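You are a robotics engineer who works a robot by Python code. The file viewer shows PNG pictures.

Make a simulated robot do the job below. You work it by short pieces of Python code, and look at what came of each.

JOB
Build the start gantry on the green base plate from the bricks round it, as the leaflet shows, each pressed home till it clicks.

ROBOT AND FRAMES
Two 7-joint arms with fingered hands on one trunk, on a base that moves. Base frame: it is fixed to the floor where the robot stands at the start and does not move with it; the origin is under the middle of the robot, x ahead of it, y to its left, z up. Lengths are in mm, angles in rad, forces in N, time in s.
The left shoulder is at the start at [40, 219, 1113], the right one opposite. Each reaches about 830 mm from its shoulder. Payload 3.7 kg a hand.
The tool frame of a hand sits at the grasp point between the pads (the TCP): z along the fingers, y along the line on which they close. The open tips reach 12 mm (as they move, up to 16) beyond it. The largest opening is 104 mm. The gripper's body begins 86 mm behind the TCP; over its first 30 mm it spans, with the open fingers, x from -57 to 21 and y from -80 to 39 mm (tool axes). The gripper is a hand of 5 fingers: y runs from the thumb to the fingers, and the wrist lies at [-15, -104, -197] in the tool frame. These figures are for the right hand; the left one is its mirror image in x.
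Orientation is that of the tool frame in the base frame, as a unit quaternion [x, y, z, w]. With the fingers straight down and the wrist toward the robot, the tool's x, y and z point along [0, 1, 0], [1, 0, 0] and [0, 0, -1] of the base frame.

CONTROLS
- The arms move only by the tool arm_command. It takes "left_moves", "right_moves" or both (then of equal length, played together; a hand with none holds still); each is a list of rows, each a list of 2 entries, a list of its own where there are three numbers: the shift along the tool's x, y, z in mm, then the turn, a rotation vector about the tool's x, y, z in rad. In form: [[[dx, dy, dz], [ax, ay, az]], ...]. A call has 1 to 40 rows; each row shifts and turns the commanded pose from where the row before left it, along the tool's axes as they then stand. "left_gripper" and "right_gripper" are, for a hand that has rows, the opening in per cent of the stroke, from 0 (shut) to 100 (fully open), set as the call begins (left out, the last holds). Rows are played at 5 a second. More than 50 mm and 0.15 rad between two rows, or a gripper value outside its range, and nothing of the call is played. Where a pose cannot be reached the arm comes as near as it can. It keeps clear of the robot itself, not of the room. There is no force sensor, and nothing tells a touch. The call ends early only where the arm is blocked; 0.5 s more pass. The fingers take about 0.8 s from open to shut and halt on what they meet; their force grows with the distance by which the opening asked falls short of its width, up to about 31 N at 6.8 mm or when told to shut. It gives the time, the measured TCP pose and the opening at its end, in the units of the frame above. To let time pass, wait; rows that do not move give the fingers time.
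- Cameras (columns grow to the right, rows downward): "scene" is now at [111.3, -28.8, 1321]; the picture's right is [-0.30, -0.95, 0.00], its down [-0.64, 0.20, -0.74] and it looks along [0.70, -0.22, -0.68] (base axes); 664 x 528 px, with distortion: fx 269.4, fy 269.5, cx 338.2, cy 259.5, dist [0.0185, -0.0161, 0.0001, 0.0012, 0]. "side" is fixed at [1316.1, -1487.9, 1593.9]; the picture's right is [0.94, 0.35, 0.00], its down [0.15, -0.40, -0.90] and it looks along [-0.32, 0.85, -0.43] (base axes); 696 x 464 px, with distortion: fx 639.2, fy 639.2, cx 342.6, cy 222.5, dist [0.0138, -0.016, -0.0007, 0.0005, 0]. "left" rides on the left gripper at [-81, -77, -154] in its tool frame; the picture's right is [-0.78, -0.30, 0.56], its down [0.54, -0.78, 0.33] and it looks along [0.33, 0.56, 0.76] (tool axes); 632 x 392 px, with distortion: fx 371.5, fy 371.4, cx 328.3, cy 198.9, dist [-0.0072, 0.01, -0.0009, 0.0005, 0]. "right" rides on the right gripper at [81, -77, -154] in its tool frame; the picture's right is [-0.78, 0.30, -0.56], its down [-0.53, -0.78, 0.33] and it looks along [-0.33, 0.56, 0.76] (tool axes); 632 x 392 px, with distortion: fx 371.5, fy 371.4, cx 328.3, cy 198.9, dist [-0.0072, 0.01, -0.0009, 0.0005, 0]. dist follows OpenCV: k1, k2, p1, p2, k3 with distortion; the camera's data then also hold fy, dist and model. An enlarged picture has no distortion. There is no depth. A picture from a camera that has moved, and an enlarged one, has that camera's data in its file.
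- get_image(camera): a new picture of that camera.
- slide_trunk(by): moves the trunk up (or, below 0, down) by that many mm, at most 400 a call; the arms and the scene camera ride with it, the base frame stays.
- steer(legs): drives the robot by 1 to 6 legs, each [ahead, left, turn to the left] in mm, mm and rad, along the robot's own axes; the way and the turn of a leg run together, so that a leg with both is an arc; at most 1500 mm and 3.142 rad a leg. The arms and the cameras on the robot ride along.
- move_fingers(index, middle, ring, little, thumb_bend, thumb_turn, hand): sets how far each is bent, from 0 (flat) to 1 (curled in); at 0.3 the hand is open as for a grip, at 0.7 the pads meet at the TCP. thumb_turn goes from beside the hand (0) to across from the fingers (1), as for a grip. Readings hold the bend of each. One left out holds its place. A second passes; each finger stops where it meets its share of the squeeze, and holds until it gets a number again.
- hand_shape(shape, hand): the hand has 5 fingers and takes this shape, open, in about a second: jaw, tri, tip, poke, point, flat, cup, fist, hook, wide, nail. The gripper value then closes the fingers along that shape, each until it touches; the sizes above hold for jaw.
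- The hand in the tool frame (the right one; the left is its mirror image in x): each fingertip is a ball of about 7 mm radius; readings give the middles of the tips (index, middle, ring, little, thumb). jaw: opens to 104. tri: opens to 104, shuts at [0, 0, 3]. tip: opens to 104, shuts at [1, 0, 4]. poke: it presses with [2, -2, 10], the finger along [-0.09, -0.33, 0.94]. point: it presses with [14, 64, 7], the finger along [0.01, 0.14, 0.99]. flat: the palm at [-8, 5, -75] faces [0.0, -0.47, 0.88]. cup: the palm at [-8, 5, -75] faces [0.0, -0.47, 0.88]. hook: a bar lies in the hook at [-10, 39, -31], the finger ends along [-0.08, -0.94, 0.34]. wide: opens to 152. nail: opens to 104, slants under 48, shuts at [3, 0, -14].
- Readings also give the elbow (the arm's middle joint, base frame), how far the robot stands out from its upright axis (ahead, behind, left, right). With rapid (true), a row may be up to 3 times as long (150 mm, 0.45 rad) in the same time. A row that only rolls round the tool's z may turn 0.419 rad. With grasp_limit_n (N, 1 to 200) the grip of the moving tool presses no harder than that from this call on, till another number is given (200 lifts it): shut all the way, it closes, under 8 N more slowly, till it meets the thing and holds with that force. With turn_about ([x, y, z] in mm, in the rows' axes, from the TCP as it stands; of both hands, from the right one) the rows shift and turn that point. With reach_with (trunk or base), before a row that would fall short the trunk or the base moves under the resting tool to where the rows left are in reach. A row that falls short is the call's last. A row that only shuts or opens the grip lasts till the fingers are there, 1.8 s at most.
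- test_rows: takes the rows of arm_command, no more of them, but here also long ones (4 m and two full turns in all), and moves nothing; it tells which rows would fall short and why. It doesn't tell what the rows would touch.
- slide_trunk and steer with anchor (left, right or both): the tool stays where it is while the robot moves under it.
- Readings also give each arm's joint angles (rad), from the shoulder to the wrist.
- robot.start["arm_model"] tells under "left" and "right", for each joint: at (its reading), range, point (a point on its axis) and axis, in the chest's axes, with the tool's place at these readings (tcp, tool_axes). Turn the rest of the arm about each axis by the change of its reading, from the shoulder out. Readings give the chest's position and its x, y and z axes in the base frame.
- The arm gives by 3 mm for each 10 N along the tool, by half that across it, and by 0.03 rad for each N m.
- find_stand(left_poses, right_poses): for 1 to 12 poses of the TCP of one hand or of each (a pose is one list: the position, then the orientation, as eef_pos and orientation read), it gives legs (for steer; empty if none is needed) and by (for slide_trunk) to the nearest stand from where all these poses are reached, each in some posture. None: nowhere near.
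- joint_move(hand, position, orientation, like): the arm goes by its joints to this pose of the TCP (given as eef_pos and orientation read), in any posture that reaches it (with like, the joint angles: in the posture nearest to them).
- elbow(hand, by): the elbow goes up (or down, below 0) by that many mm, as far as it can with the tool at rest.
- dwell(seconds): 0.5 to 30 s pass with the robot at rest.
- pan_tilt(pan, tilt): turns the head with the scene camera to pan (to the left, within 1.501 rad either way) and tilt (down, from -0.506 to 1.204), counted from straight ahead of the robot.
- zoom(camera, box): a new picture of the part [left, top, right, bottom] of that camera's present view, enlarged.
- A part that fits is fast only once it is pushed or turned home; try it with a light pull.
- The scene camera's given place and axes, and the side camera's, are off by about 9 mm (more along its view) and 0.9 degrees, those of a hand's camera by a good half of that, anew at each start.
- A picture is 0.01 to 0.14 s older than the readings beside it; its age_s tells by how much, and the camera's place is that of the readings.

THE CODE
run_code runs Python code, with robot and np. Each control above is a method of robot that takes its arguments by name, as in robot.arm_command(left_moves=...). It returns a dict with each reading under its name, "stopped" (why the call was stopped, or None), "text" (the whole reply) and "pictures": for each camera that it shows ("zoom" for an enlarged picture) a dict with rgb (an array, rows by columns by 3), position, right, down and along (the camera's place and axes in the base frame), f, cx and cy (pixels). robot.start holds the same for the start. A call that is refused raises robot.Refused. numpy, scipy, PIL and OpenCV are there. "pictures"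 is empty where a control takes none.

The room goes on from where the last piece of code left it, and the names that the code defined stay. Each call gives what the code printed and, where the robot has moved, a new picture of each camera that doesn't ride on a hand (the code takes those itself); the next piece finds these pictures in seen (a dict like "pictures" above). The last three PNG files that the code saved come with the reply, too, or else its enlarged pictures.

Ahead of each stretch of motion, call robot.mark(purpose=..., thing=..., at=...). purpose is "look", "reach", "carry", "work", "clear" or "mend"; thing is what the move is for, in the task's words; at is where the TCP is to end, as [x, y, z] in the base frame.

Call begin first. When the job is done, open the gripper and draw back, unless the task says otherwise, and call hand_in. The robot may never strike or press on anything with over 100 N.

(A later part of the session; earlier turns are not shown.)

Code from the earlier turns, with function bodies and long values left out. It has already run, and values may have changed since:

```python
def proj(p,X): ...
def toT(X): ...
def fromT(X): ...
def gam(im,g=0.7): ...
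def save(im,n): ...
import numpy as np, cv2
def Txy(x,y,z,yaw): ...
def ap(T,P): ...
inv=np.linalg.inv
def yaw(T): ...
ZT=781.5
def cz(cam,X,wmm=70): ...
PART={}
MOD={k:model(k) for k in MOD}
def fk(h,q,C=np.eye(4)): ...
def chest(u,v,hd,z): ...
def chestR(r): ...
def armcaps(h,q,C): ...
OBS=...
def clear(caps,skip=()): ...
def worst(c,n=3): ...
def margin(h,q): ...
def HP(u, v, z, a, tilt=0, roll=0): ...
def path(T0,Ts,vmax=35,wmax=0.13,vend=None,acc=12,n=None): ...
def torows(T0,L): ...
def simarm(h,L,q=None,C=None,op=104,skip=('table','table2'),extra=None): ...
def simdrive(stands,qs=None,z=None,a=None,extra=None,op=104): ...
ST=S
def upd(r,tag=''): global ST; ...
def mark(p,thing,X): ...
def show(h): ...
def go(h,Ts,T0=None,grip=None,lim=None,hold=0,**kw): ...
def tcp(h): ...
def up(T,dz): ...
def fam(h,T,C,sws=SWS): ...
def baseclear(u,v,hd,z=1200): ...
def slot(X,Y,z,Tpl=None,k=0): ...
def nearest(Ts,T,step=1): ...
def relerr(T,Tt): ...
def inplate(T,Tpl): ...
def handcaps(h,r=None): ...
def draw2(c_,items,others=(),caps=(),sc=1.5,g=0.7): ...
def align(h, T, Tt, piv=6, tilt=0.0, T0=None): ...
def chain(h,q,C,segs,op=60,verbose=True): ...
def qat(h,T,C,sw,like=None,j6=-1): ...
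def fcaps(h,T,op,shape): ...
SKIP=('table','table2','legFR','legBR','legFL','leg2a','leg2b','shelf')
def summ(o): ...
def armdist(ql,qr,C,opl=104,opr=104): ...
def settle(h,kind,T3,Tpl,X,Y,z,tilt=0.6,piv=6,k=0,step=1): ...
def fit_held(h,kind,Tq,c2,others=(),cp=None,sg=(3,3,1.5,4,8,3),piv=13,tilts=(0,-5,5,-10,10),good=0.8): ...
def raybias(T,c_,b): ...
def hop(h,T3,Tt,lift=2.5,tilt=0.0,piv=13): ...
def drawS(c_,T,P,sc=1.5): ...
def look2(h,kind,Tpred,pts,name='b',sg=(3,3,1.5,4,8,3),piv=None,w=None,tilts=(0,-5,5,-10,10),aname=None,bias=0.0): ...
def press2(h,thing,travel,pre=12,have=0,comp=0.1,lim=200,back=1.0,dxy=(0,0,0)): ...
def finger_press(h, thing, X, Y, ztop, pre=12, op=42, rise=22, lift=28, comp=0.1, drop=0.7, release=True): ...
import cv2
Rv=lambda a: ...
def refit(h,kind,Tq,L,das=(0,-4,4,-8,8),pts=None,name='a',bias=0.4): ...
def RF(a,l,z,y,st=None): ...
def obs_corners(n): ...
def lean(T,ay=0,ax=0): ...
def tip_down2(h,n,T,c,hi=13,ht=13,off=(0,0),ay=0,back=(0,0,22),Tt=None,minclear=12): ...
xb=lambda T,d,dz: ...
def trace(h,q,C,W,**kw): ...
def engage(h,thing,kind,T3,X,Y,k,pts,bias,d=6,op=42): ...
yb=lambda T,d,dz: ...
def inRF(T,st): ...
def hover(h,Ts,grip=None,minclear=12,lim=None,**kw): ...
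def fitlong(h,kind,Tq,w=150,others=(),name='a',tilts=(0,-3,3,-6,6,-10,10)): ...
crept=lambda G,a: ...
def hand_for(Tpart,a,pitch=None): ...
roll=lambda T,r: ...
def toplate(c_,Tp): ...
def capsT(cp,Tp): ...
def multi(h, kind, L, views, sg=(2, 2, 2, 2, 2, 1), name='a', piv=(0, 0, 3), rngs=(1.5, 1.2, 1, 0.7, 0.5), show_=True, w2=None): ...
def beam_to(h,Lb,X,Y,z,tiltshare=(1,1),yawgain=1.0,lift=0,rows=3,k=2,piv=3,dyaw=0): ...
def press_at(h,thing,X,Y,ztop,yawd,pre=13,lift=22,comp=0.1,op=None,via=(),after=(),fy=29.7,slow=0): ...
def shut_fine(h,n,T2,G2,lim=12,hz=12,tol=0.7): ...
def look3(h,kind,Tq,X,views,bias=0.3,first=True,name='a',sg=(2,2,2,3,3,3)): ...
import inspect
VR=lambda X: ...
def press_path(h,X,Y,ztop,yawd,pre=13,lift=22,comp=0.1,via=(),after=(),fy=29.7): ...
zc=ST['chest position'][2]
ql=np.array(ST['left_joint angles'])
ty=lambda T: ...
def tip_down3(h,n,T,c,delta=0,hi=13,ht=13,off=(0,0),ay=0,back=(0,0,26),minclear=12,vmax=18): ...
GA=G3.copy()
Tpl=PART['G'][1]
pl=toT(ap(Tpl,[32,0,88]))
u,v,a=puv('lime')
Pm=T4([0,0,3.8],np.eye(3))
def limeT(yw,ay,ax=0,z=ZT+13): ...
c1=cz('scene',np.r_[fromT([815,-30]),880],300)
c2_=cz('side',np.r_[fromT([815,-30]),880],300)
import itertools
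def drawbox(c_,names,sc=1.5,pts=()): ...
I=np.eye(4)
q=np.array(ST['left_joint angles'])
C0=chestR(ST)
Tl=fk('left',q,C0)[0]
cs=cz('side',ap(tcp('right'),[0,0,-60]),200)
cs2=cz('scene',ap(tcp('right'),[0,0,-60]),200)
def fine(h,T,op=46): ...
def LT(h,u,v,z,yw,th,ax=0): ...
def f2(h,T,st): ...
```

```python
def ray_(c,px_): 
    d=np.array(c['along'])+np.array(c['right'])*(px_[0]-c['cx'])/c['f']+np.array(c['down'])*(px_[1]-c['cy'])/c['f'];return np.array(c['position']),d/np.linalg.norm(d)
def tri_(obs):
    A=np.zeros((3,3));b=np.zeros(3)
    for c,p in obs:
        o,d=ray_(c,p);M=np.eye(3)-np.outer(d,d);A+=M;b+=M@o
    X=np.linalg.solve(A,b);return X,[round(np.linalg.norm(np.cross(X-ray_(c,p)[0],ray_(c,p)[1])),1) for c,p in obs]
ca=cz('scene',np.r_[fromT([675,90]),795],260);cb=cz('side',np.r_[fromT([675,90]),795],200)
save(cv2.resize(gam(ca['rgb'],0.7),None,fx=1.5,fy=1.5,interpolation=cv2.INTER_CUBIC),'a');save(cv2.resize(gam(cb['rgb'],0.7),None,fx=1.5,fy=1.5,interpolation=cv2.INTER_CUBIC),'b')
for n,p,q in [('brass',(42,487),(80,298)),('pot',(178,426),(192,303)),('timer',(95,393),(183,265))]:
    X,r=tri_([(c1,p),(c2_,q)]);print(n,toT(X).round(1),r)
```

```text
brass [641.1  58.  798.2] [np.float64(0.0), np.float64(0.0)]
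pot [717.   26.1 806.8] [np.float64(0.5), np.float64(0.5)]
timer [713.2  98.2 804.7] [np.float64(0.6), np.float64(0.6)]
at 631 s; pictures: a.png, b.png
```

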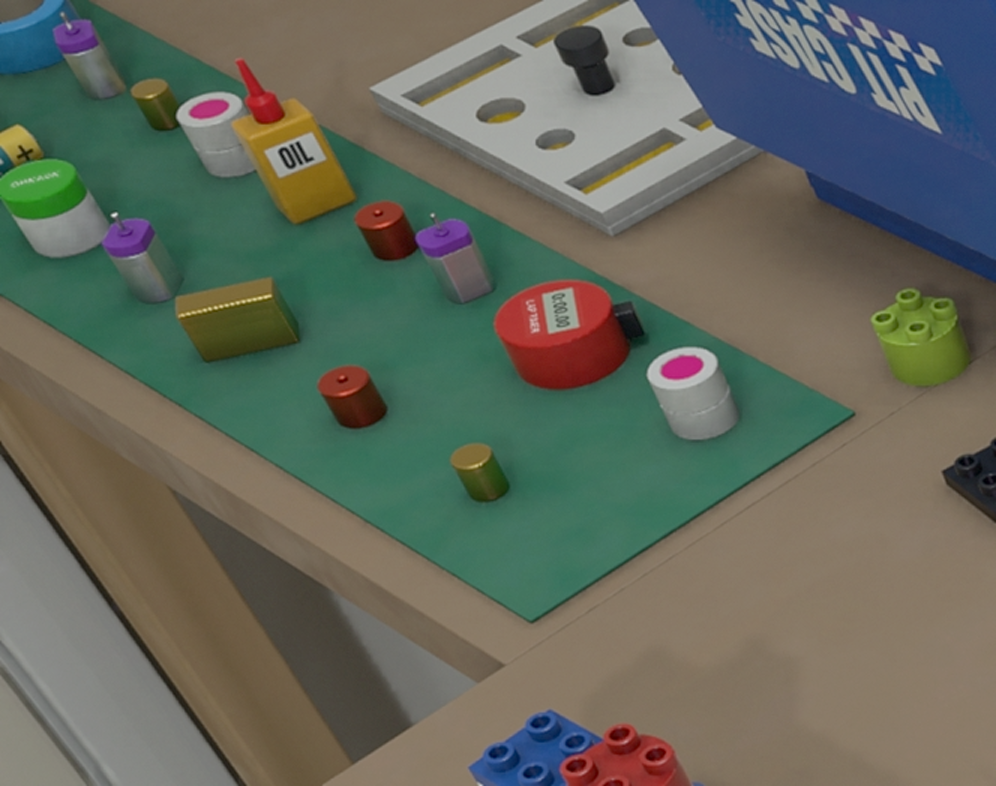

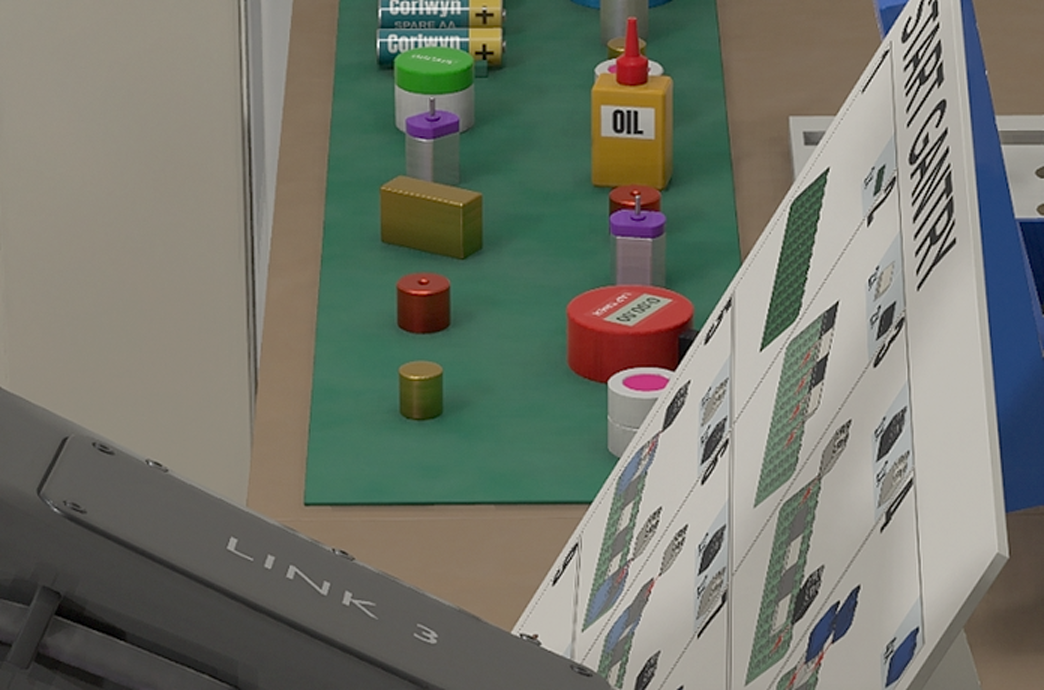

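```python
h='right';stB=(122,-222,-5);CB=chest(stB[0],stB[1],np.radians(stB[2]),zc)
T0=tcp(h)
Ttr=HP(890,-690,890,80)
L=path(T0,[up(T0,30),Ttr],vmax=25,acc=6);sa=simarm(h,L,op=32);print(len(L),sa)
OBS['model']=(Tpl@Txy(0,0,50,0),np.array([96,48,50.]))
print(simdrive([stB],{'left':ql,'right':sa['q']},op=46))
print(simdrive([(110,-600,40),stB],{'left':ql,'right':sa['q']},op=46))
del OBS['model']
Th=Tpl@Txy(3,0,70.4+15,np.pi/2)@inv(GA);print(toT(Th[:3,3]),ty(Th))
print(toT(fk(h,sa['q'],CB)[0][:3,3]),ty(fk(h,sa['q'],CB)[0]))
q=chain(h,sa['q'],CB,[('in',[HP(535,-640,895,5),HP(545,-420,897,12),HP(535,-290,892,16),Th]),('down',[up(Th,-15)]),('press',[yb(up(Th,20),-30,0)])],op=46)
print(armdist(ql,q,CB,46,46))
```

```text
9 {'q': array([-0.77,  1.27,  0.61,  1.44,  1.68, -0.77, -0.5 ]), 'err': np.float64(0.0), 'margin': np.float64(0.38), 'sw': 0, 'worst': [(27, 'leaf', 'cam', 2), (82, 'supR', 'fing', 0), (97, 'wall', 'palm', 8)]}
([[359.78692204811006, 668.3214111551284, -1.4367088363974676]], [(56, 'legFR', 'base', 0.0), (81, 'leaf', 'r_cam', 0.0), (96, 'wall', 'r_palm', 0.0), (98, 'model', 'l_fing', 0.83), (99, 'table', 'r_fing', 0.12)])
([[213.52881884306638, 257.72237655792213, -0.6513106730000194], [128.38583020697217, 366.23728857275904, -0.7853981633974483]], [(56, 'legFR', 'base', 0.0), (81, 'leaf', 'r_cam', 0.0), (93, 'model', 'l_fing', 1.62), (96, 'wall', 'r_palm', 0.0), (99, 'table', 'r_fing', 0.33)])
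[ 532.41 -244.33  882.05] 15.842309981597825
[ 431.13 -859.69  891.44] -2.3173403376898967
in       19 [-1.13  2.55  0.86  2.17  0.53 -1.03  2.04] err 321.5 mg 0.02 sw 32 [(75, 'leaf', 'fing', 8), (110, 'supR', 'fing', 8)]
down     8 [-1.13  2.55  0.83  2.16  0.48 -1.03  2.08] err 343.4 mg 0.02 sw 32 [(91, 'leaf', 'fing', 4), (106, 'supL', 'fing', 2)]
press    8 [-1.13  2.55  0.88  2.27  0.55 -1.1   2.04] err 279.7 mg 0.02 sw 30 [(92, 'leaf', 'fing', 0), (111, 'supL', 'fing', 1)]
208
at 631 s; pictures: none, as the robot has not moved
```

```python
for Ttr in (HP(900,-655,860,80),HP(890,-650,850,78),HP(885,-660,845,80)):
    L=path(T0,[up(T0,30),Ttr],vmax=25,acc=6);sa=simarm(h,L,op=32);print(len(L),sa)
    print(simdrive([stB],{'left':ql,'right':sa['q']},op=46)[1][:3]);print(toT(fk(h,sa['q'],CB)[0][:3,3]))
    for via in ([HP(530,-640,862,5),HP(545,-420,892,12),HP(535,-290,890,16),Th],):
        q=chain(h,sa['q'],CB,[('in',via),('down',[up(Th,-15)]),('press',[yb(up(Th,20),-30,0)])],op=46)
```

```text
7 {'q': array([-0.29,  1.33,  0.06,  1.28,  1.74, -0.69, -0.55]), 'err': np.float64(0.0), 'margin': np.float64(0.86), 'sw': 4, 'worst': [(27, 'leaf', 'cam', 2), (82, 'supR', 'fing', 0), (88, 'wall', 'palm', 6)]}
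[(56, 'legFR', 'base', 0.0), (58, 'leaf', 'r_cam', 0.0), (69, 'table', 'r_fing', 0.21)]
[ 467.18 -864.96  861.47]
in       19 [ 0.51  0.25 -0.94  2.01  0.18 -1.55  0.69] err 0.1 mg 0.39 sw -55 [(69, 'leaf', 'fing', 7), (101, 'legFR', 'fing', 4)]
down     2 [ 0.49  0.26 -0.95  1.98  0.16 -1.51  0.7 ] err 0.0 mg 0.48 sw -55 [(91, 'leaf', 'fing', 1), (151, 'supL', 'fing', 0)]
press    4 [ 0.49  0.27 -0.94  2.15  0.18 -1.66  0.71] err 0.0 mg 0.35 sw -56 [(98, 'leaf', 'fing', 0), (156, 'supL', 'fing', 0)]
6 {'q': array([-0.29,  1.33,  0.01,  1.32,  1.68, -0.64, -0.44]), 'err': np.float64(0.0), 'margin': np.float64(0.86), 'sw': 5, 'worst': [(27, 'leaf', 'cam', 2), (82, 'supR', 'fing', 0), (98, 'wall', 'palm', 5)]}
[(48, 'leaf', 'r_cam', 0.0), (56, 'legFR', 'base', 0.0), (59, 'table', 'r_fing', 0.21)]
[ 470.81 -854.39  851.47]
in       18 [ 0.51  0.25 -0.94  2.01  0.18 -1.55  0.69] err 0.0 mg 0.39 sw -55 [(70, 'leaf', 'fing', 7), (94, 'legFR', 'fing', 3)]
down     2 [ 0.48  0.26 -0.95  1.98  0.16 -1.51  0.7 ] err 0.0 mg 0.48 sw -55 [(91, 'leaf', 'fing', 1), (151, 'supL', 'fing', 0)]
press    4 [ 0.49  0.27 -0.94  2.15  0.17 -1.66  0.71] err 0.0 mg 0.35 sw -56 [(98, 'leaf', 'fing', 0), (156, 'supL', 'fing', 0)]
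6 {'q': array([-0.39,  1.33,  0.08,  1.34,  1.73, -0.62, -0.51]), 'err': np.float64(0.0), 'margin': np.float64(0.76), 'sw': 7, 'worst': [(28, 'leaf', 'cam', 2), (82, 'supR', 'fing', 0), (99, 'legBR', 'fing', 0)]}
[(54, 'table', 'r_fing', 0.21), (56, 'legFR', 'base', 0.0), (59, 'leaf', 'r_cam', 0.0)]
[ 460.23 -850.78  846.45]
in       18 [ 0.51  0.25 -0.94  2.01  0.18 -1.55  0.69] err 0.1 mg 0.39 sw -55 [(69, 'leaf', 'fing', 7), (92, 'legFR', 'fing', 3)]
down     2 [ 0.49  0.26 -0.95  1.98  0.16 -1.51  0.7 ] err 0.0 mg 0.48 sw -55 [(91, 'leaf', 'fing', 1), (151, 'supL', 'fing', 0)]
press    4 [ 0.49  0.27 -0.94  2.15  0.18 -1.66  0.72] err 0.0 mg 0.35 sw -56 [(98, 'leaf', 'fing', 0), (156, 'supL', 'fing', 0)]
at 631 s; pictures: none, as the robot has not moved
```

```python
Ttr=HP(900,-655,860,80)
mark('carry','amber round brick',Th[:3,3])
T0=tcp(h);go(h,[up(T0,30),Ttr],T0=T0,vmax=25,acc=6);show(h)
def held(h,kind,G,name='a',w=65):
    cp=handcaps(h);Tq=tcp(h)@G;c_=cz(h,ap(Tq,[0,0,MOD[kind]['h']/2]),w);T2,st=fit_held(h,kind,Tq,c_,[],cp,(3,3,1.5,4,8,3),13,(0,-5,5,-10,10))
    G2=inv(tcp(h))@T2;print(st,'slip',relerr(G2,G));save(draw2(c_,[(kind,T2)],caps=cp),name);return G2
GA2=held(h,'round',GA)
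```

```text
right tcp [ 900.74 -654.21  861.3 ] ypr [80.05  0.03 -0.23] w 27.8 elbow [ 739.63 -993.67 1152.4 ] q [-0.34  1.35  0.09  1.3   1.76 -0.67 -0.55] chest [ 217.33 -911.16   77.33] 1222.0 t 632.8
[(166, 192, 0.07)] slip [ 0.8  -0.12 -0.57 -0.02 -0.29 -0.24]
at 633 s; pictures: scene, side, a.png
```

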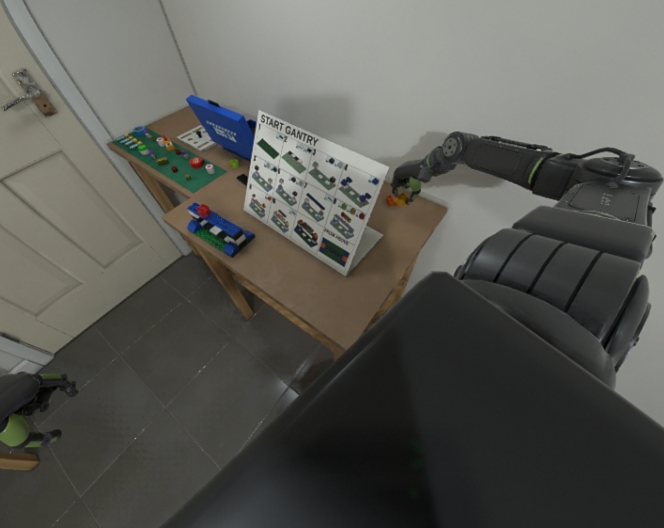

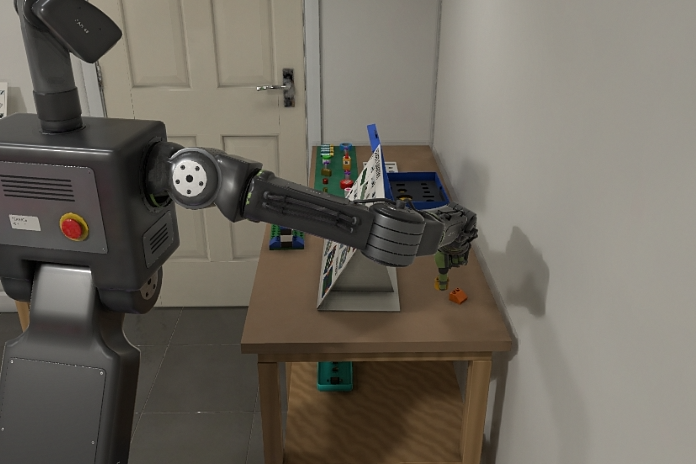

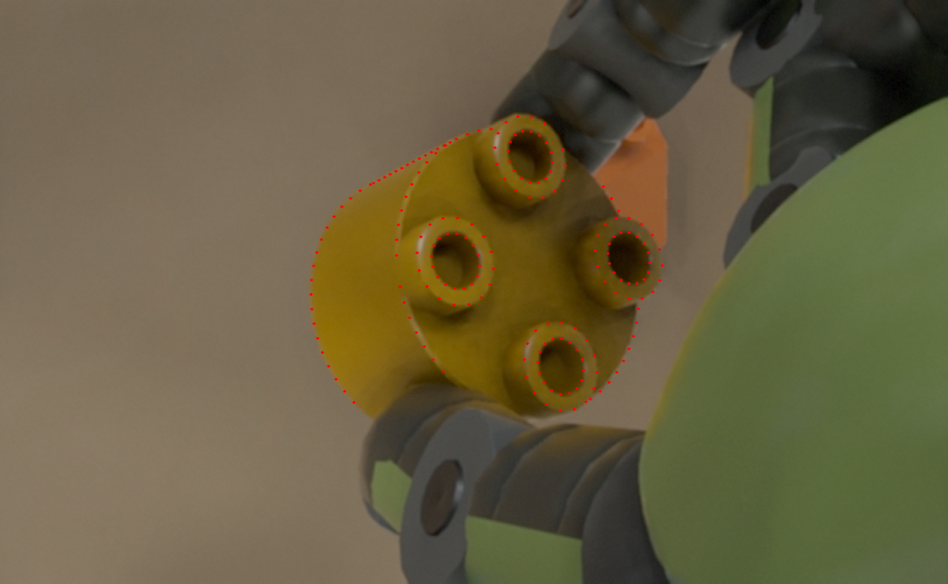

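```python
OBS['model']=(Tpl@Txy(0,0,50,0),np.array([96,48,50.]))
legs,w=simdrive([stB],{'left':np.array(ST['left_joint angles']),'right':np.array(ST['right_joint angles'])},op=46);print(legs,w)
del OBS['model']
assert w[0][0]>50
upd(robot.steer(legs=legs),'steer');show(h);show('left');print(ST['stopped'])
GA3=held(h,'round',GA2)
```

```text
[[359.8432148043756, 668.7049510625385, -1.4368072398536231]] [(56, 'legFR', 'base', 0.0), (58, 'leaf', 'r_cam', 0.0), (72, 'table', 'r_fing', 0.0), (88, 'wall', 'r_palm', 0.0), (98, 'model', 'l_fing', 0.83)]
right tcp [ 448.82 -854.64  861.8 ] ypr [-2.55 -0.04 -0.25] w 27.7 elbow [  92.11 -735.86 1150.8 ] q [-0.34  1.35  0.09  1.3   1.76 -0.67 -0.55] chest [ 106.46 -211.45   -5.28] 1222.4 t 637.2
left tcp [526.86 -18.31 936.8 ] ypr [-43.28   0.09   0.07] w 43.1 elbow [244.37 208.71 991.6 ] q [ 0.18  0.72 -0.1   2.19  0.96 -1.48 -0.1 ] chest [ 106.46 -211.45   -5.28] 1222.4 t 637.2
None
[(164, 188, 0.078)] slip [ 0.22  0.29 -0.07  0.85 -0.89 -1.08]
at 637 s; pictures: scene, side, a.png
```

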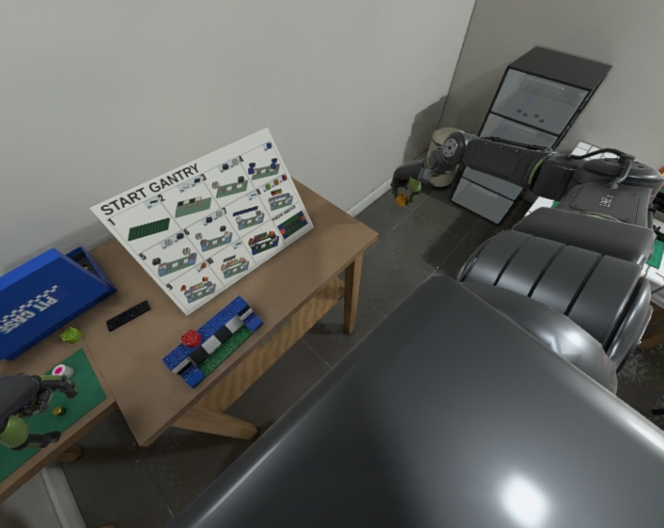

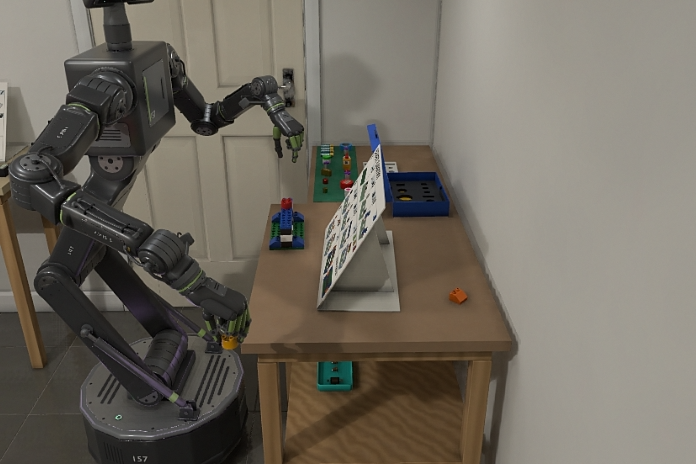

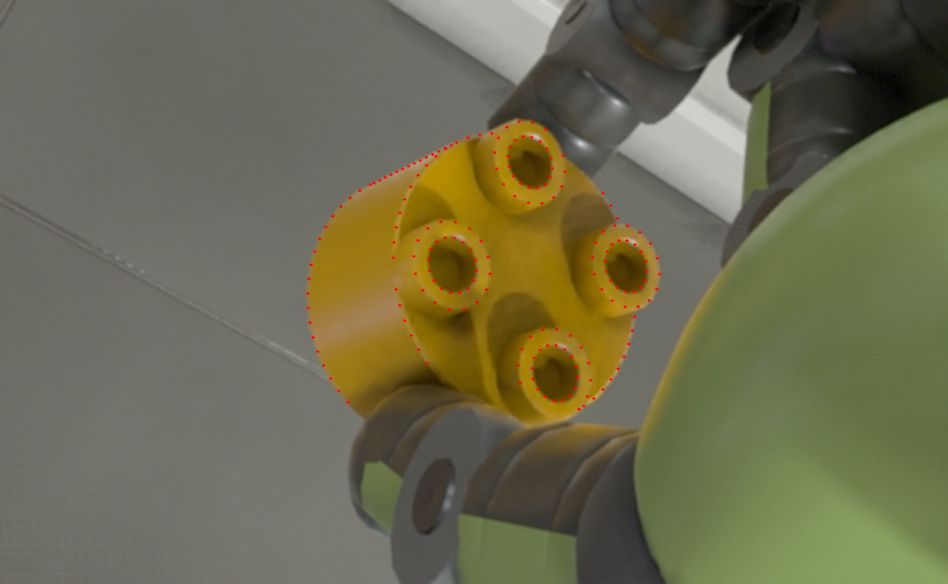

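```python
Tpl=PART['G'][1];Tpl=Txy(Tpl[0,3],Tpl[1,3],ZT,yaw(Tpl));PART['G'][1]=Tpl
Tt=nearest(slot(6,0,70.4+14,Tpl,1),HP(530,-240,880,16)@GA3,1)
Th=align(h,HP(530,-240,880,16)@GA3,Tt,tilt=0.6,T0=HP(530,-240,880,16),piv=11);print(toT(Th[:3,3]),ty(Th))
via=[HP(520,-640,866,5),HP(540,-420,894,12),HP(534,-295,890,16),Th]
L=path(tcp(h),via,vmax=45,acc=7);r=robot.test_rows(right_moves=torows(tcp(h),L));print(r['text'][:300]);print(len(L),simarm(h,L,op=32))
for X in L[-9:]: print(ap(inv(Tpl)@X@GA3,[0,0,0]).round(1))
```

```text
[ 531.49 -247.16  883.12] 17.16735238266153
every row is in reach
right fingertips at the last pose, as now bent (base frame): [[600.0, -6.0, 877.0], [589.0, -27.0, 939.0], [599.0, -41.0, 946.0], [606.0, -50.0, 951.0], [569.0, -33.0, 878.0]]
20 {'q': array([ 0.55,  0.27, -0.92,  1.97,  0.25, -1.53,  0.65]), 'err': np.float64(0.1), 'margin': np.float64(0.43), 'sw': -53, 'worst': [(80, 'leaf', 'fing', 8), (103, 'legFR', 'fing', 5), (129, 'supR', 'fing', 9)]}
[230.4   2.   91.8]
[187.1   3.9  95.2]
[143.6   4.8  94.9]
[104.3   3.5  93.7]
[71.4  2.  92.3]
[45.2  1.2 90.6]
[25.6  0.6 87.9]
[12.6  0.2 85.6]
[ 6.   0.  84.4]
at 637 s; pictures: scene, side
```

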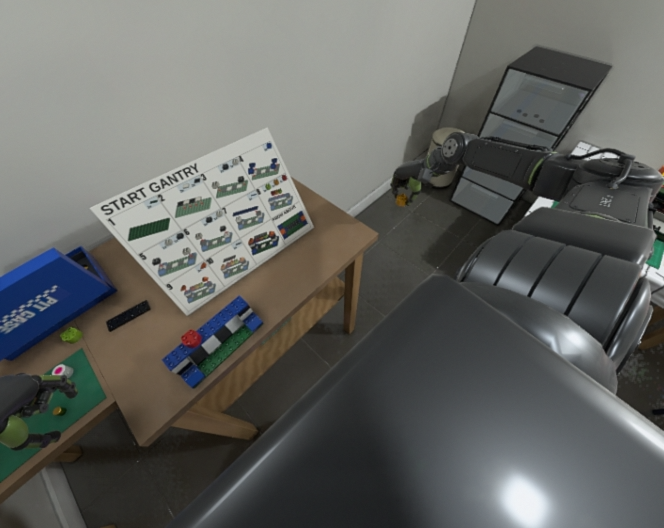

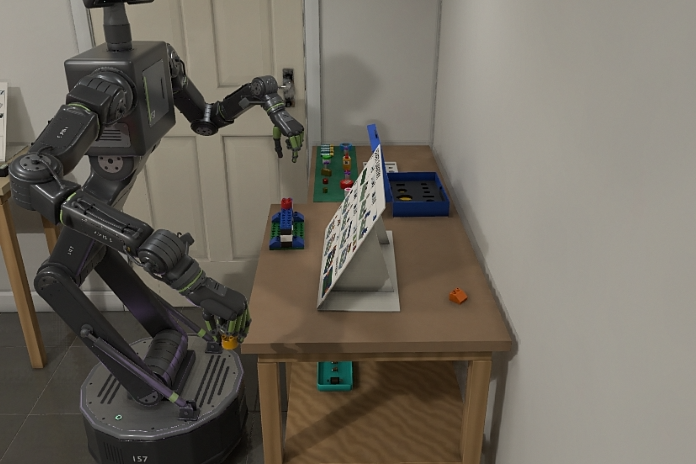

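```python
Th[:3,3]+=Tpl[:3,0]*1.0;via[-1]=Th
go(h,via,T0=tcp(h),vmax=45,acc=7);show(h);print(ST['right_gripper_width'])
VR=lambda X:{'right':[((X,-3,80),55),((X,-20,45),100)],'side':[((X+40,0,70),70)]}
T2,Tpl,L2=look3(h,'round',tcp(h)@GA3,0,VR(0))
```

```text
right tcp [ 533.52 -245.22  881.9 ] ypr [17.39  0.32 -0.4 ] w 27.4 elbow [ 285.72 -516.76  963.7 ] q [ 0.54  0.27 -0.91  1.98  0.24 -1.54  0.63] chest [ 107.15 -206.75   -5.28] 1222.2 t 642.4
27.4
asm right [ 531.89 -240.29  780.25] yaw -88.61 tilt [-0.05 -0.2 ] [(637, 930, 0.111), (607, 871, 0.09)] sd [0.05 0.08 0.17 0.04]
round [(163, 188, 0.083)] in plate [ 3.94  1.21 84.46 -1.04 -0.8   1.35] tips in plate [ -2.5  18.6  98.9   9.1 -19.4 100.3]
  right [ 531.94 -240.29  780.15] -88.59 [(261, 331, 0.092), (812, 1239, 0.116)]
  side [ 530.15 -239.62  779.48] -88.61 [(2053, 2414, 0.127)]
round [ 3.6   0.54 85.52 -1.09 -0.89  1.26] [(169, 189, 0.069), (143, 189, 0.105), (118, 163, 0.169)] sd [0.11 0.08 0.1  0.33 0.37 0.32]
at 642 s; pictures: scene, side, a.png
```

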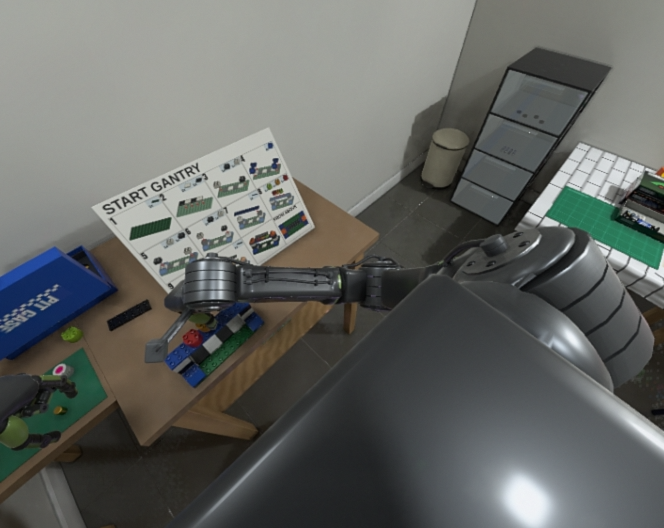

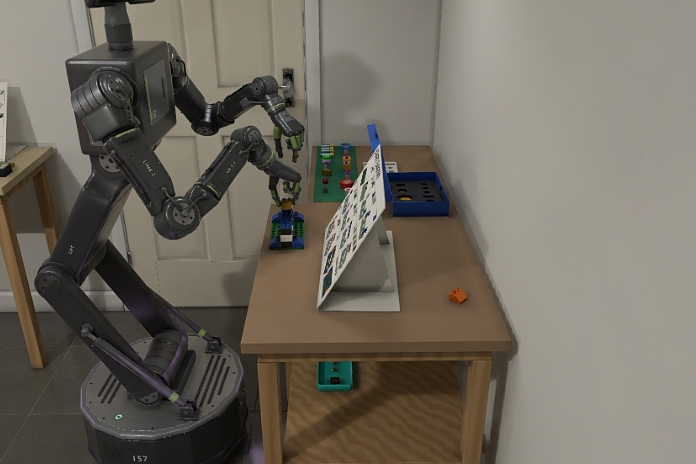

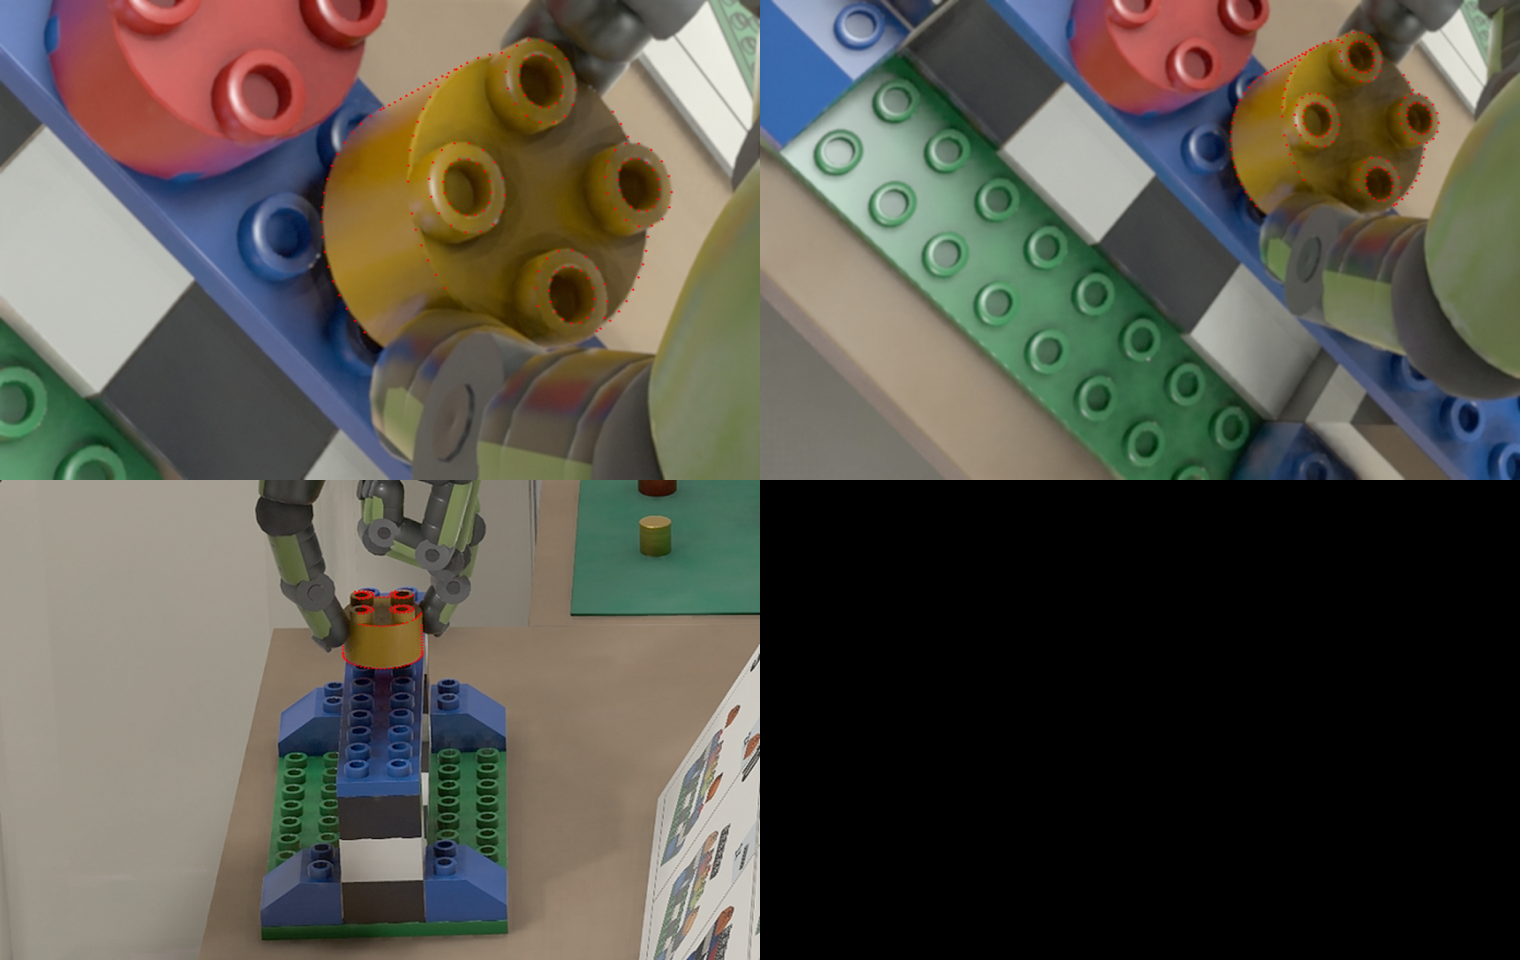

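```python
Tq=settle(h,'round',T2,Tpl,0.3,0,70.4+4.0,tilt=0.6,piv=11,k=1)
T3,Tpl,L3=look3(h,'round',Tq,0,VR(0))
```

```text
move [ 3.26  0.07 11.1  -0.77  0.34  1.27]
right tcp [ 531.75 -243.5   870.  ] ypr [15.9  -0.31 -0.11] w 28.0 elbow [ 283.2  -515.26  957.  ] q [ 0.51  0.27 -0.92  1.96  0.2  -1.5   0.65] chest [ 106.89 -206.85   -5.29] 1222.3 t 643.6
asm right [ 530.49 -239.59  779.84] yaw -88.59 tilt [-0.08 -0.18] [(587, 841, 0.097), (569, 812, 0.08)] sd [0.05 0.08 0.16 0.04]
round [(164, 183, 0.077)] in plate [ 2.24  0.13 72.87 -1.63  3.62  0.69] tips in plate [ -3.   17.9  86.8   7.7 -20.3  87.9]
  right [ 530.49 -239.57  779.79] -88.57 [(223, 294, 0.089), (804, 1167, 0.109)]
  side [ 530.32 -240.41  779.89] -88.59 [(2009, 2373, 0.128)]
round [ 1.88 -0.36 73.68 -1.64  3.67  0.73] [(156, 181, 0.071), (129, 181, 0.11), (128, 162, 0.12)] sd [0.1  0.09 0.11 0.36 0.36 0.34]
at 644 s; pictures: scene, side, a.png
```

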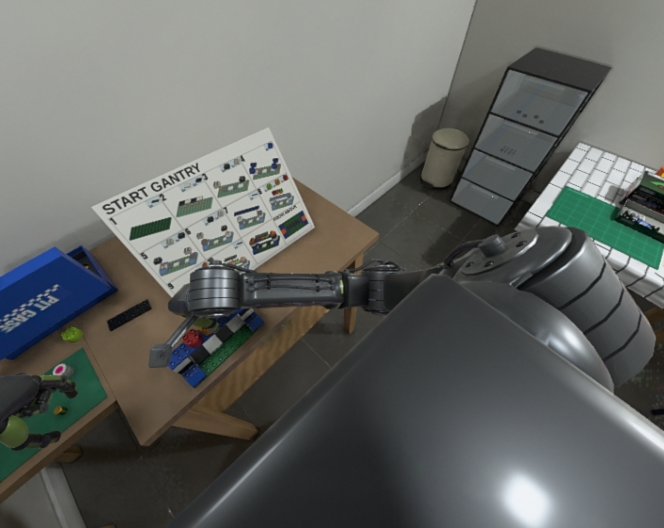

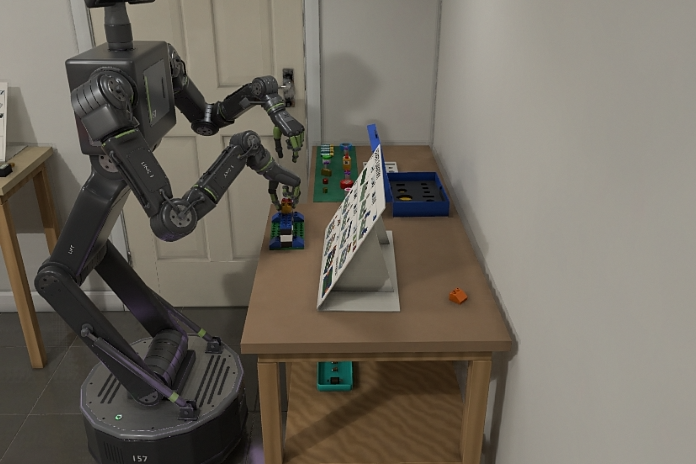

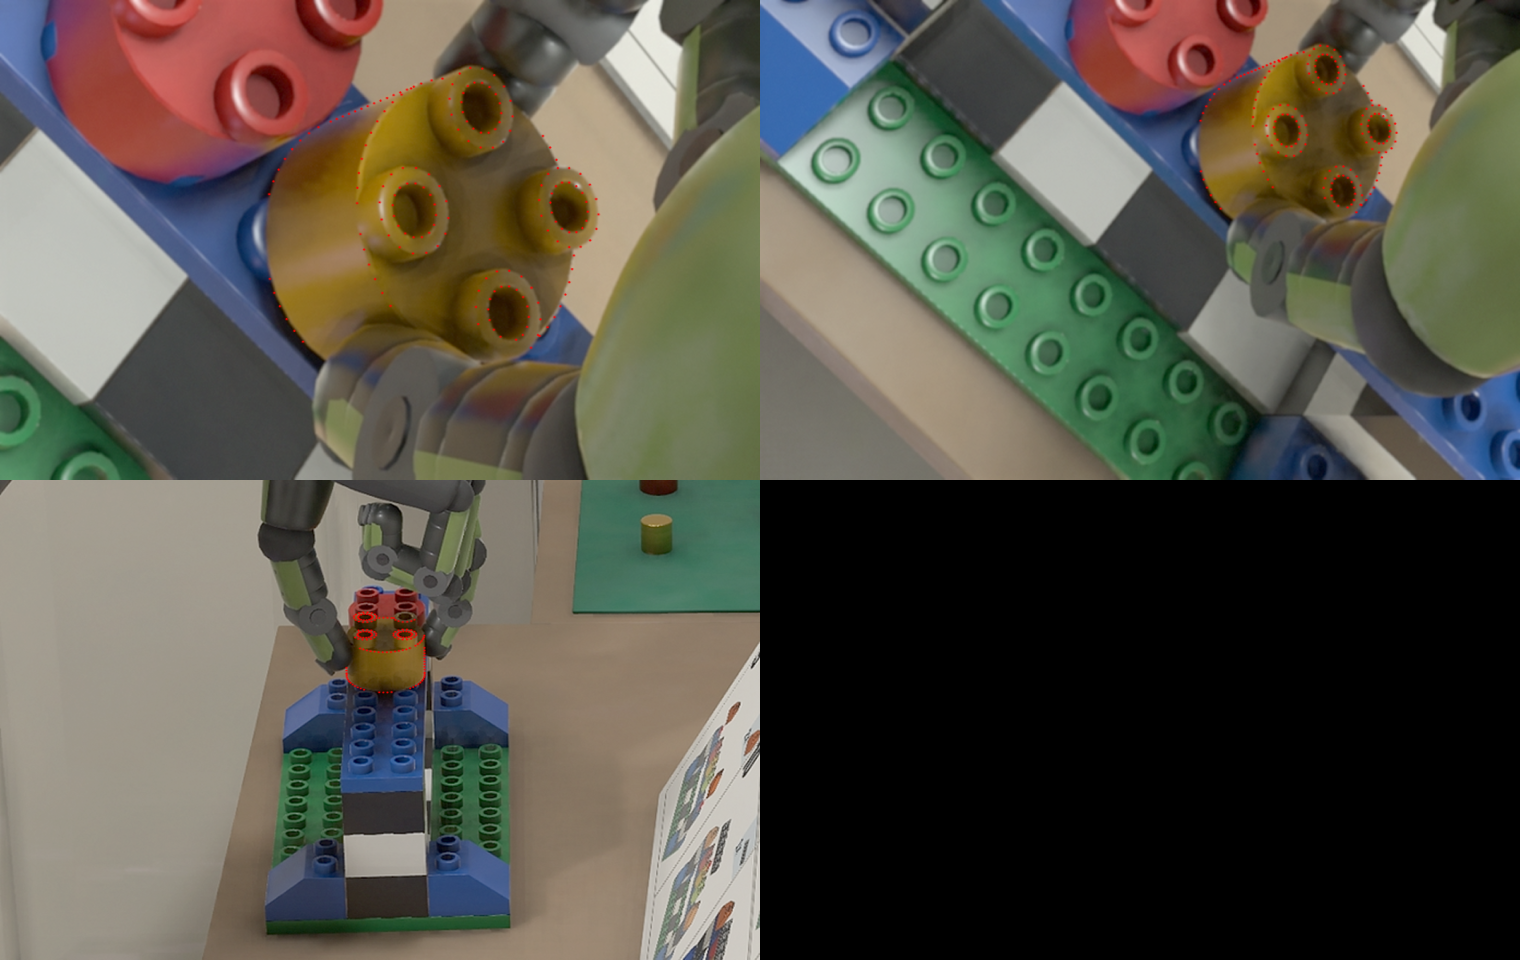

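```python
Tt=nearest(slot(0.3,0,73.9,Tpl,1),T3,1)
Tq=hop(h,T3,Tt,lift=1.5,tilt=0.7,piv=13)
T3,Tpl,L3=look3(h,'round',Tq,0,VR(0))
```

```text
move [ 2.56  0.56 -0.24 -0.46 -2.78  0.71]
right tcp [ 531.4  -240.74  870.9 ] ypr [15.25 -0.74 -2.57] w 26.6 elbow [ 282.26 -505.42  956.5 ] q [ 0.52  0.24 -0.95  1.96  0.14 -1.54  0.67] chest [ 106.83 -206.72   -5.28] 1222.3 t 644.7
asm right [ 530.74 -239.77  779.91] yaw -89.28 tilt [-0.04 -0.14] [(608, 862, 0.095), (615, 819, 0.078)] sd [0.05 0.08 0.16 0.04]
round [(157, 172, 0.07)] in plate [ 0.57  0.29 73.3  -0.75 -1.03 -0.51] tips in plate [ -5.2  18.1  87.6   5.  -20.8  88.3]
  right [ 530.75 -239.72  779.92] -89.26 [(196, 271, 0.107), (820, 1174, 0.107)]
  side [ 530.13 -239.83  779.77] -89.32 [(1949, 2344, 0.132)]
round [ 0.17 -0.24 74.04 -0.82 -0.85 -0.52] [(157, 173, 0.066), (141, 173, 0.095), (143, 171, 0.147)] sd [0.11 0.09 0.1  0.4  0.38 0.34]
at 645 s; pictures: scene, side, a.png
```

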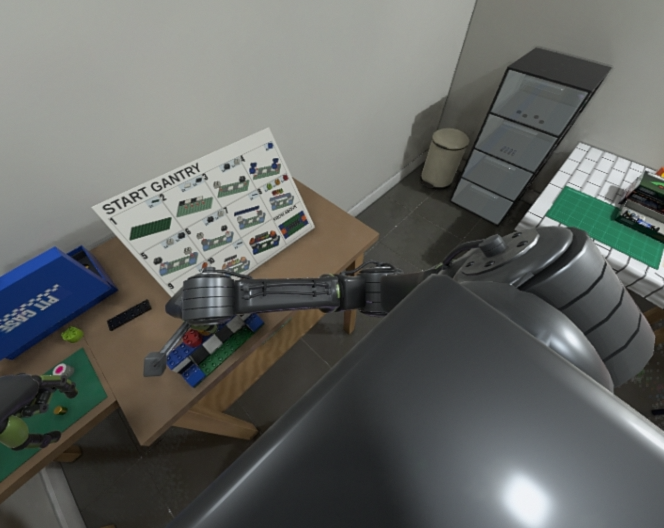

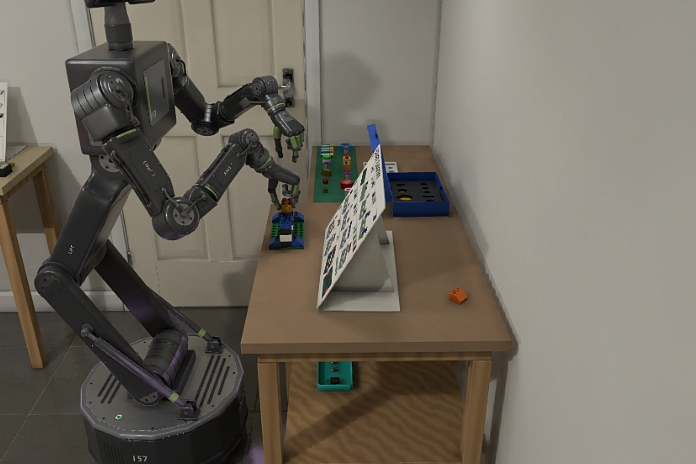

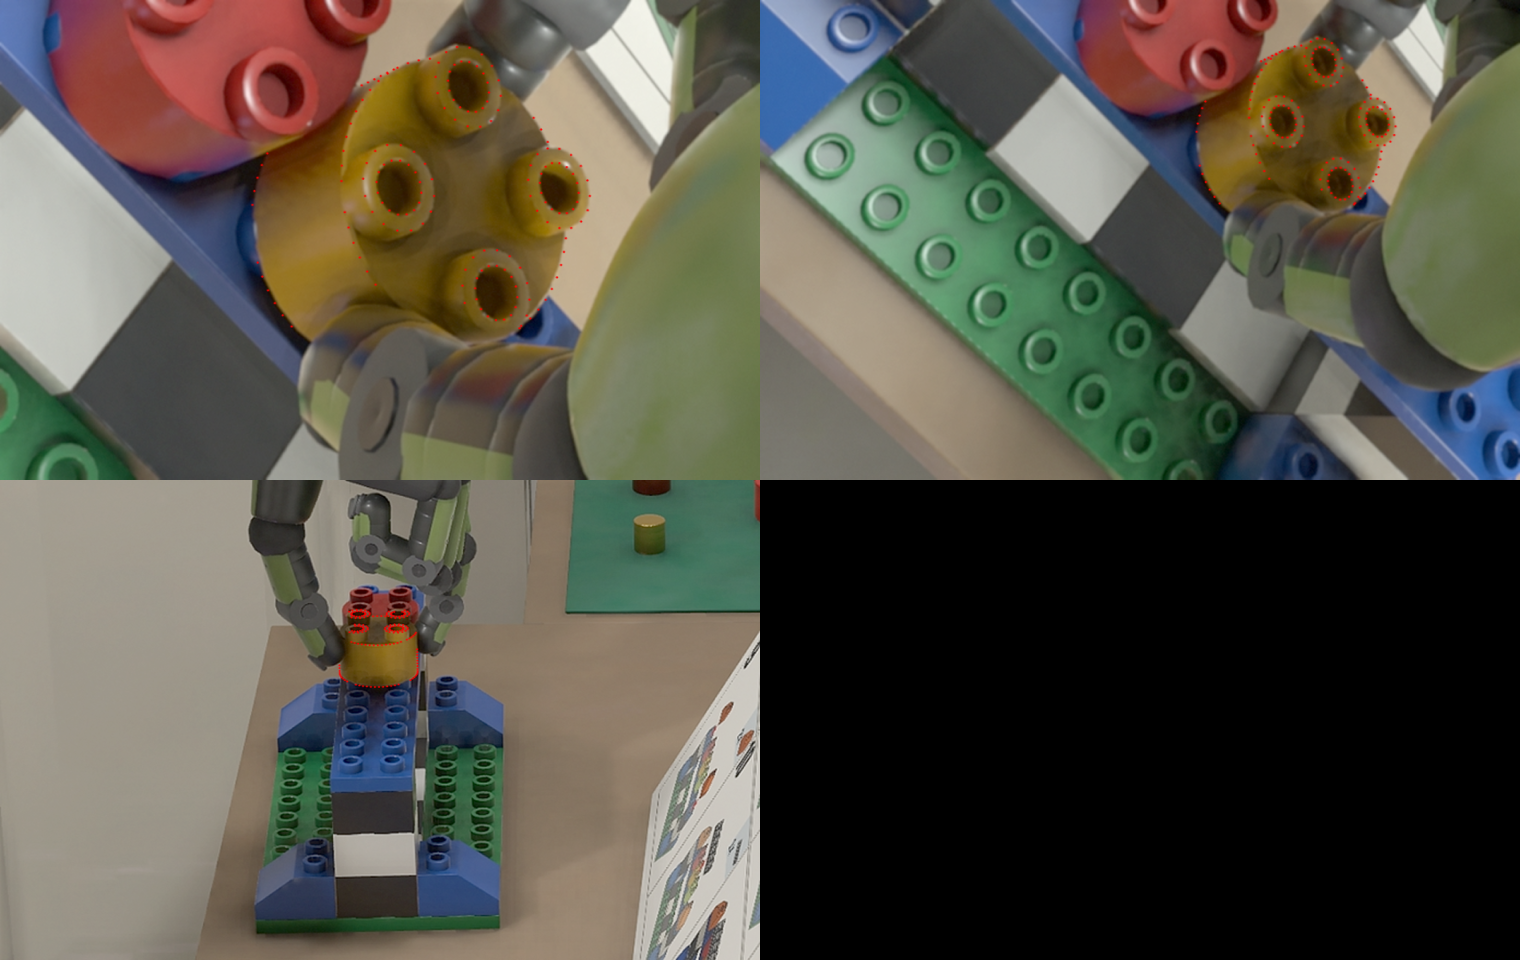

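```python
T4_,Tpl,c2=engage(h,'amber round brick','round',T3,0,0,1,[(0,-10,62),(0,-30,10)],1.1)
print(inplate(T3,Tpl))
```

```text
went 1.3089377971474505
right tcp [ 531.75 -241.97  867.5 ] ypr [15.25 -0.74 -2.57] w 43.8 elbow [ 280.96 -505.41  958.8 ] q [ 0.51  0.25 -0.95  1.96  0.14 -1.53  0.67] chest [ 107.32 -206.6    -5.28] 1221.5 t 646.9
asm right [ 531.89 -240.77  780.71] yaw -89.43 tilt [-0.07 -0.1 ] [(591, 806, 0.09), (623, 795, 0.078)] sd [0.06 0.08 0.16 0.04]
round [(182, 208, 0.08)] in plate [ 0.96  0.98 71.56 -0.42 -1.77 -0.43] tips in plate [ -6.5  28.1  84.7   8.1 -30.   85.1]
[-0.86 -1.33 73.24 -0.84 -0.84 -0.34]
at 647 s; pictures: scene, side, a.png
```

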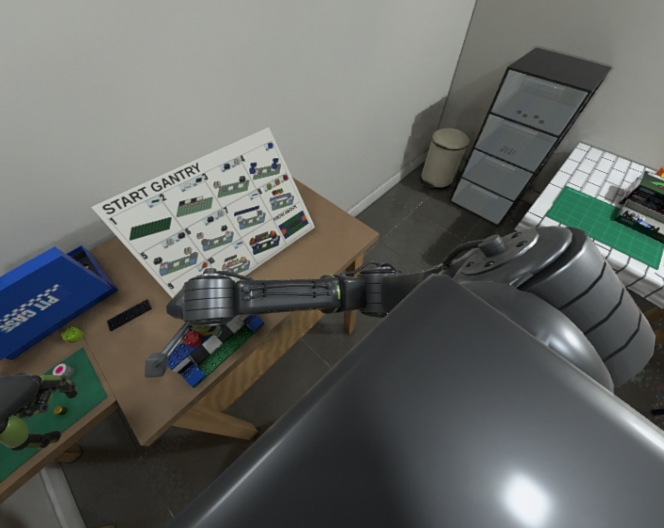

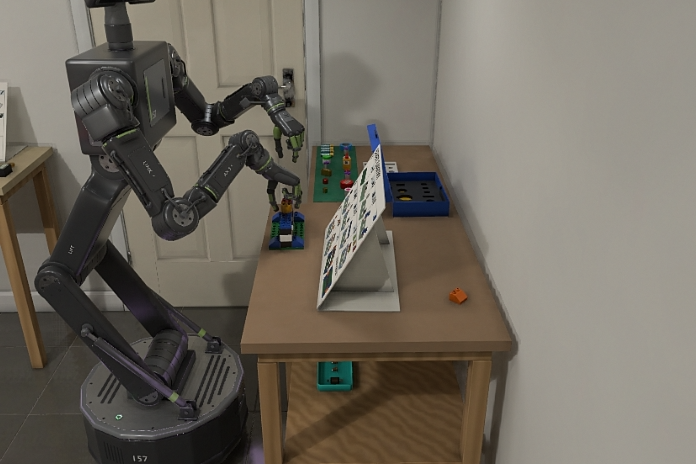

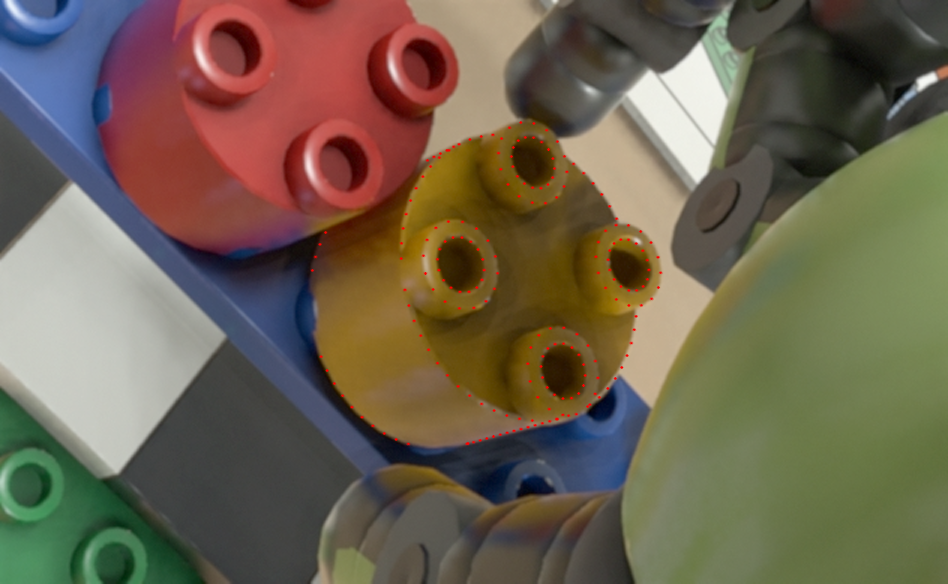

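```python
press_at(h,'amber round brick',0,0,89.6,15,via=[up(tcp(h),25)],lift=24)
Tpl=PART['G'][1]
T5,Tpl,L5=look3(h,'round',Tpl@Txy(0,0,70.4,np.pi/2),0,VR(0),bias=-0.4)
```

```text
16 0.35 [(96, 'leaf', 'fing', 0)]
right tcp [ 504.84 -247.32  904.5 ] ypr [15.13  0.15  0.05] w 44.0 elbow [ 280.19 -513.66  958.9 ] q [ 0.51  0.27 -0.91  2.11  0.21 -1.66  0.69] chest [ 107.   -206.58   -5.29] 1221.5 t 650.5
[ -0.2  29.3   4.1   0.2 -30.6   2.8]
asm right [ 530.86 -240.39  779.92] yaw -89.34 tilt [-0.07 -0.21] [(691, 983, 0.102), (596, 770, 0.079)] sd [0.05 0.09 0.16 0.05]
round [(179, 200, 0.046)] in plate [ 0.17 -0.14 70.73  0.34 -0.5  -0.11] tips in plate [ -0.8  -0.2 120.9  14.  -58.3 122. ]
  right [ 530.84 -240.35  779.92] -89.31 [(279, 363, 0.1), (803, 1181, 0.115)]
  side [ 530.58 -239.81  779.82] -89.40 [(2086, 2603, 0.143)]
round [ 0.18 -0.14 70.42 -0.04 -0.49 -0.1 ] [(172, 180, 0.041), (150, 180, 0.073), (160, 203, 0.149)] sd [0.12 0.08 0.1  0.36 0.4  0.3 ]
at 650 s; pictures: scene, side, a.png
```

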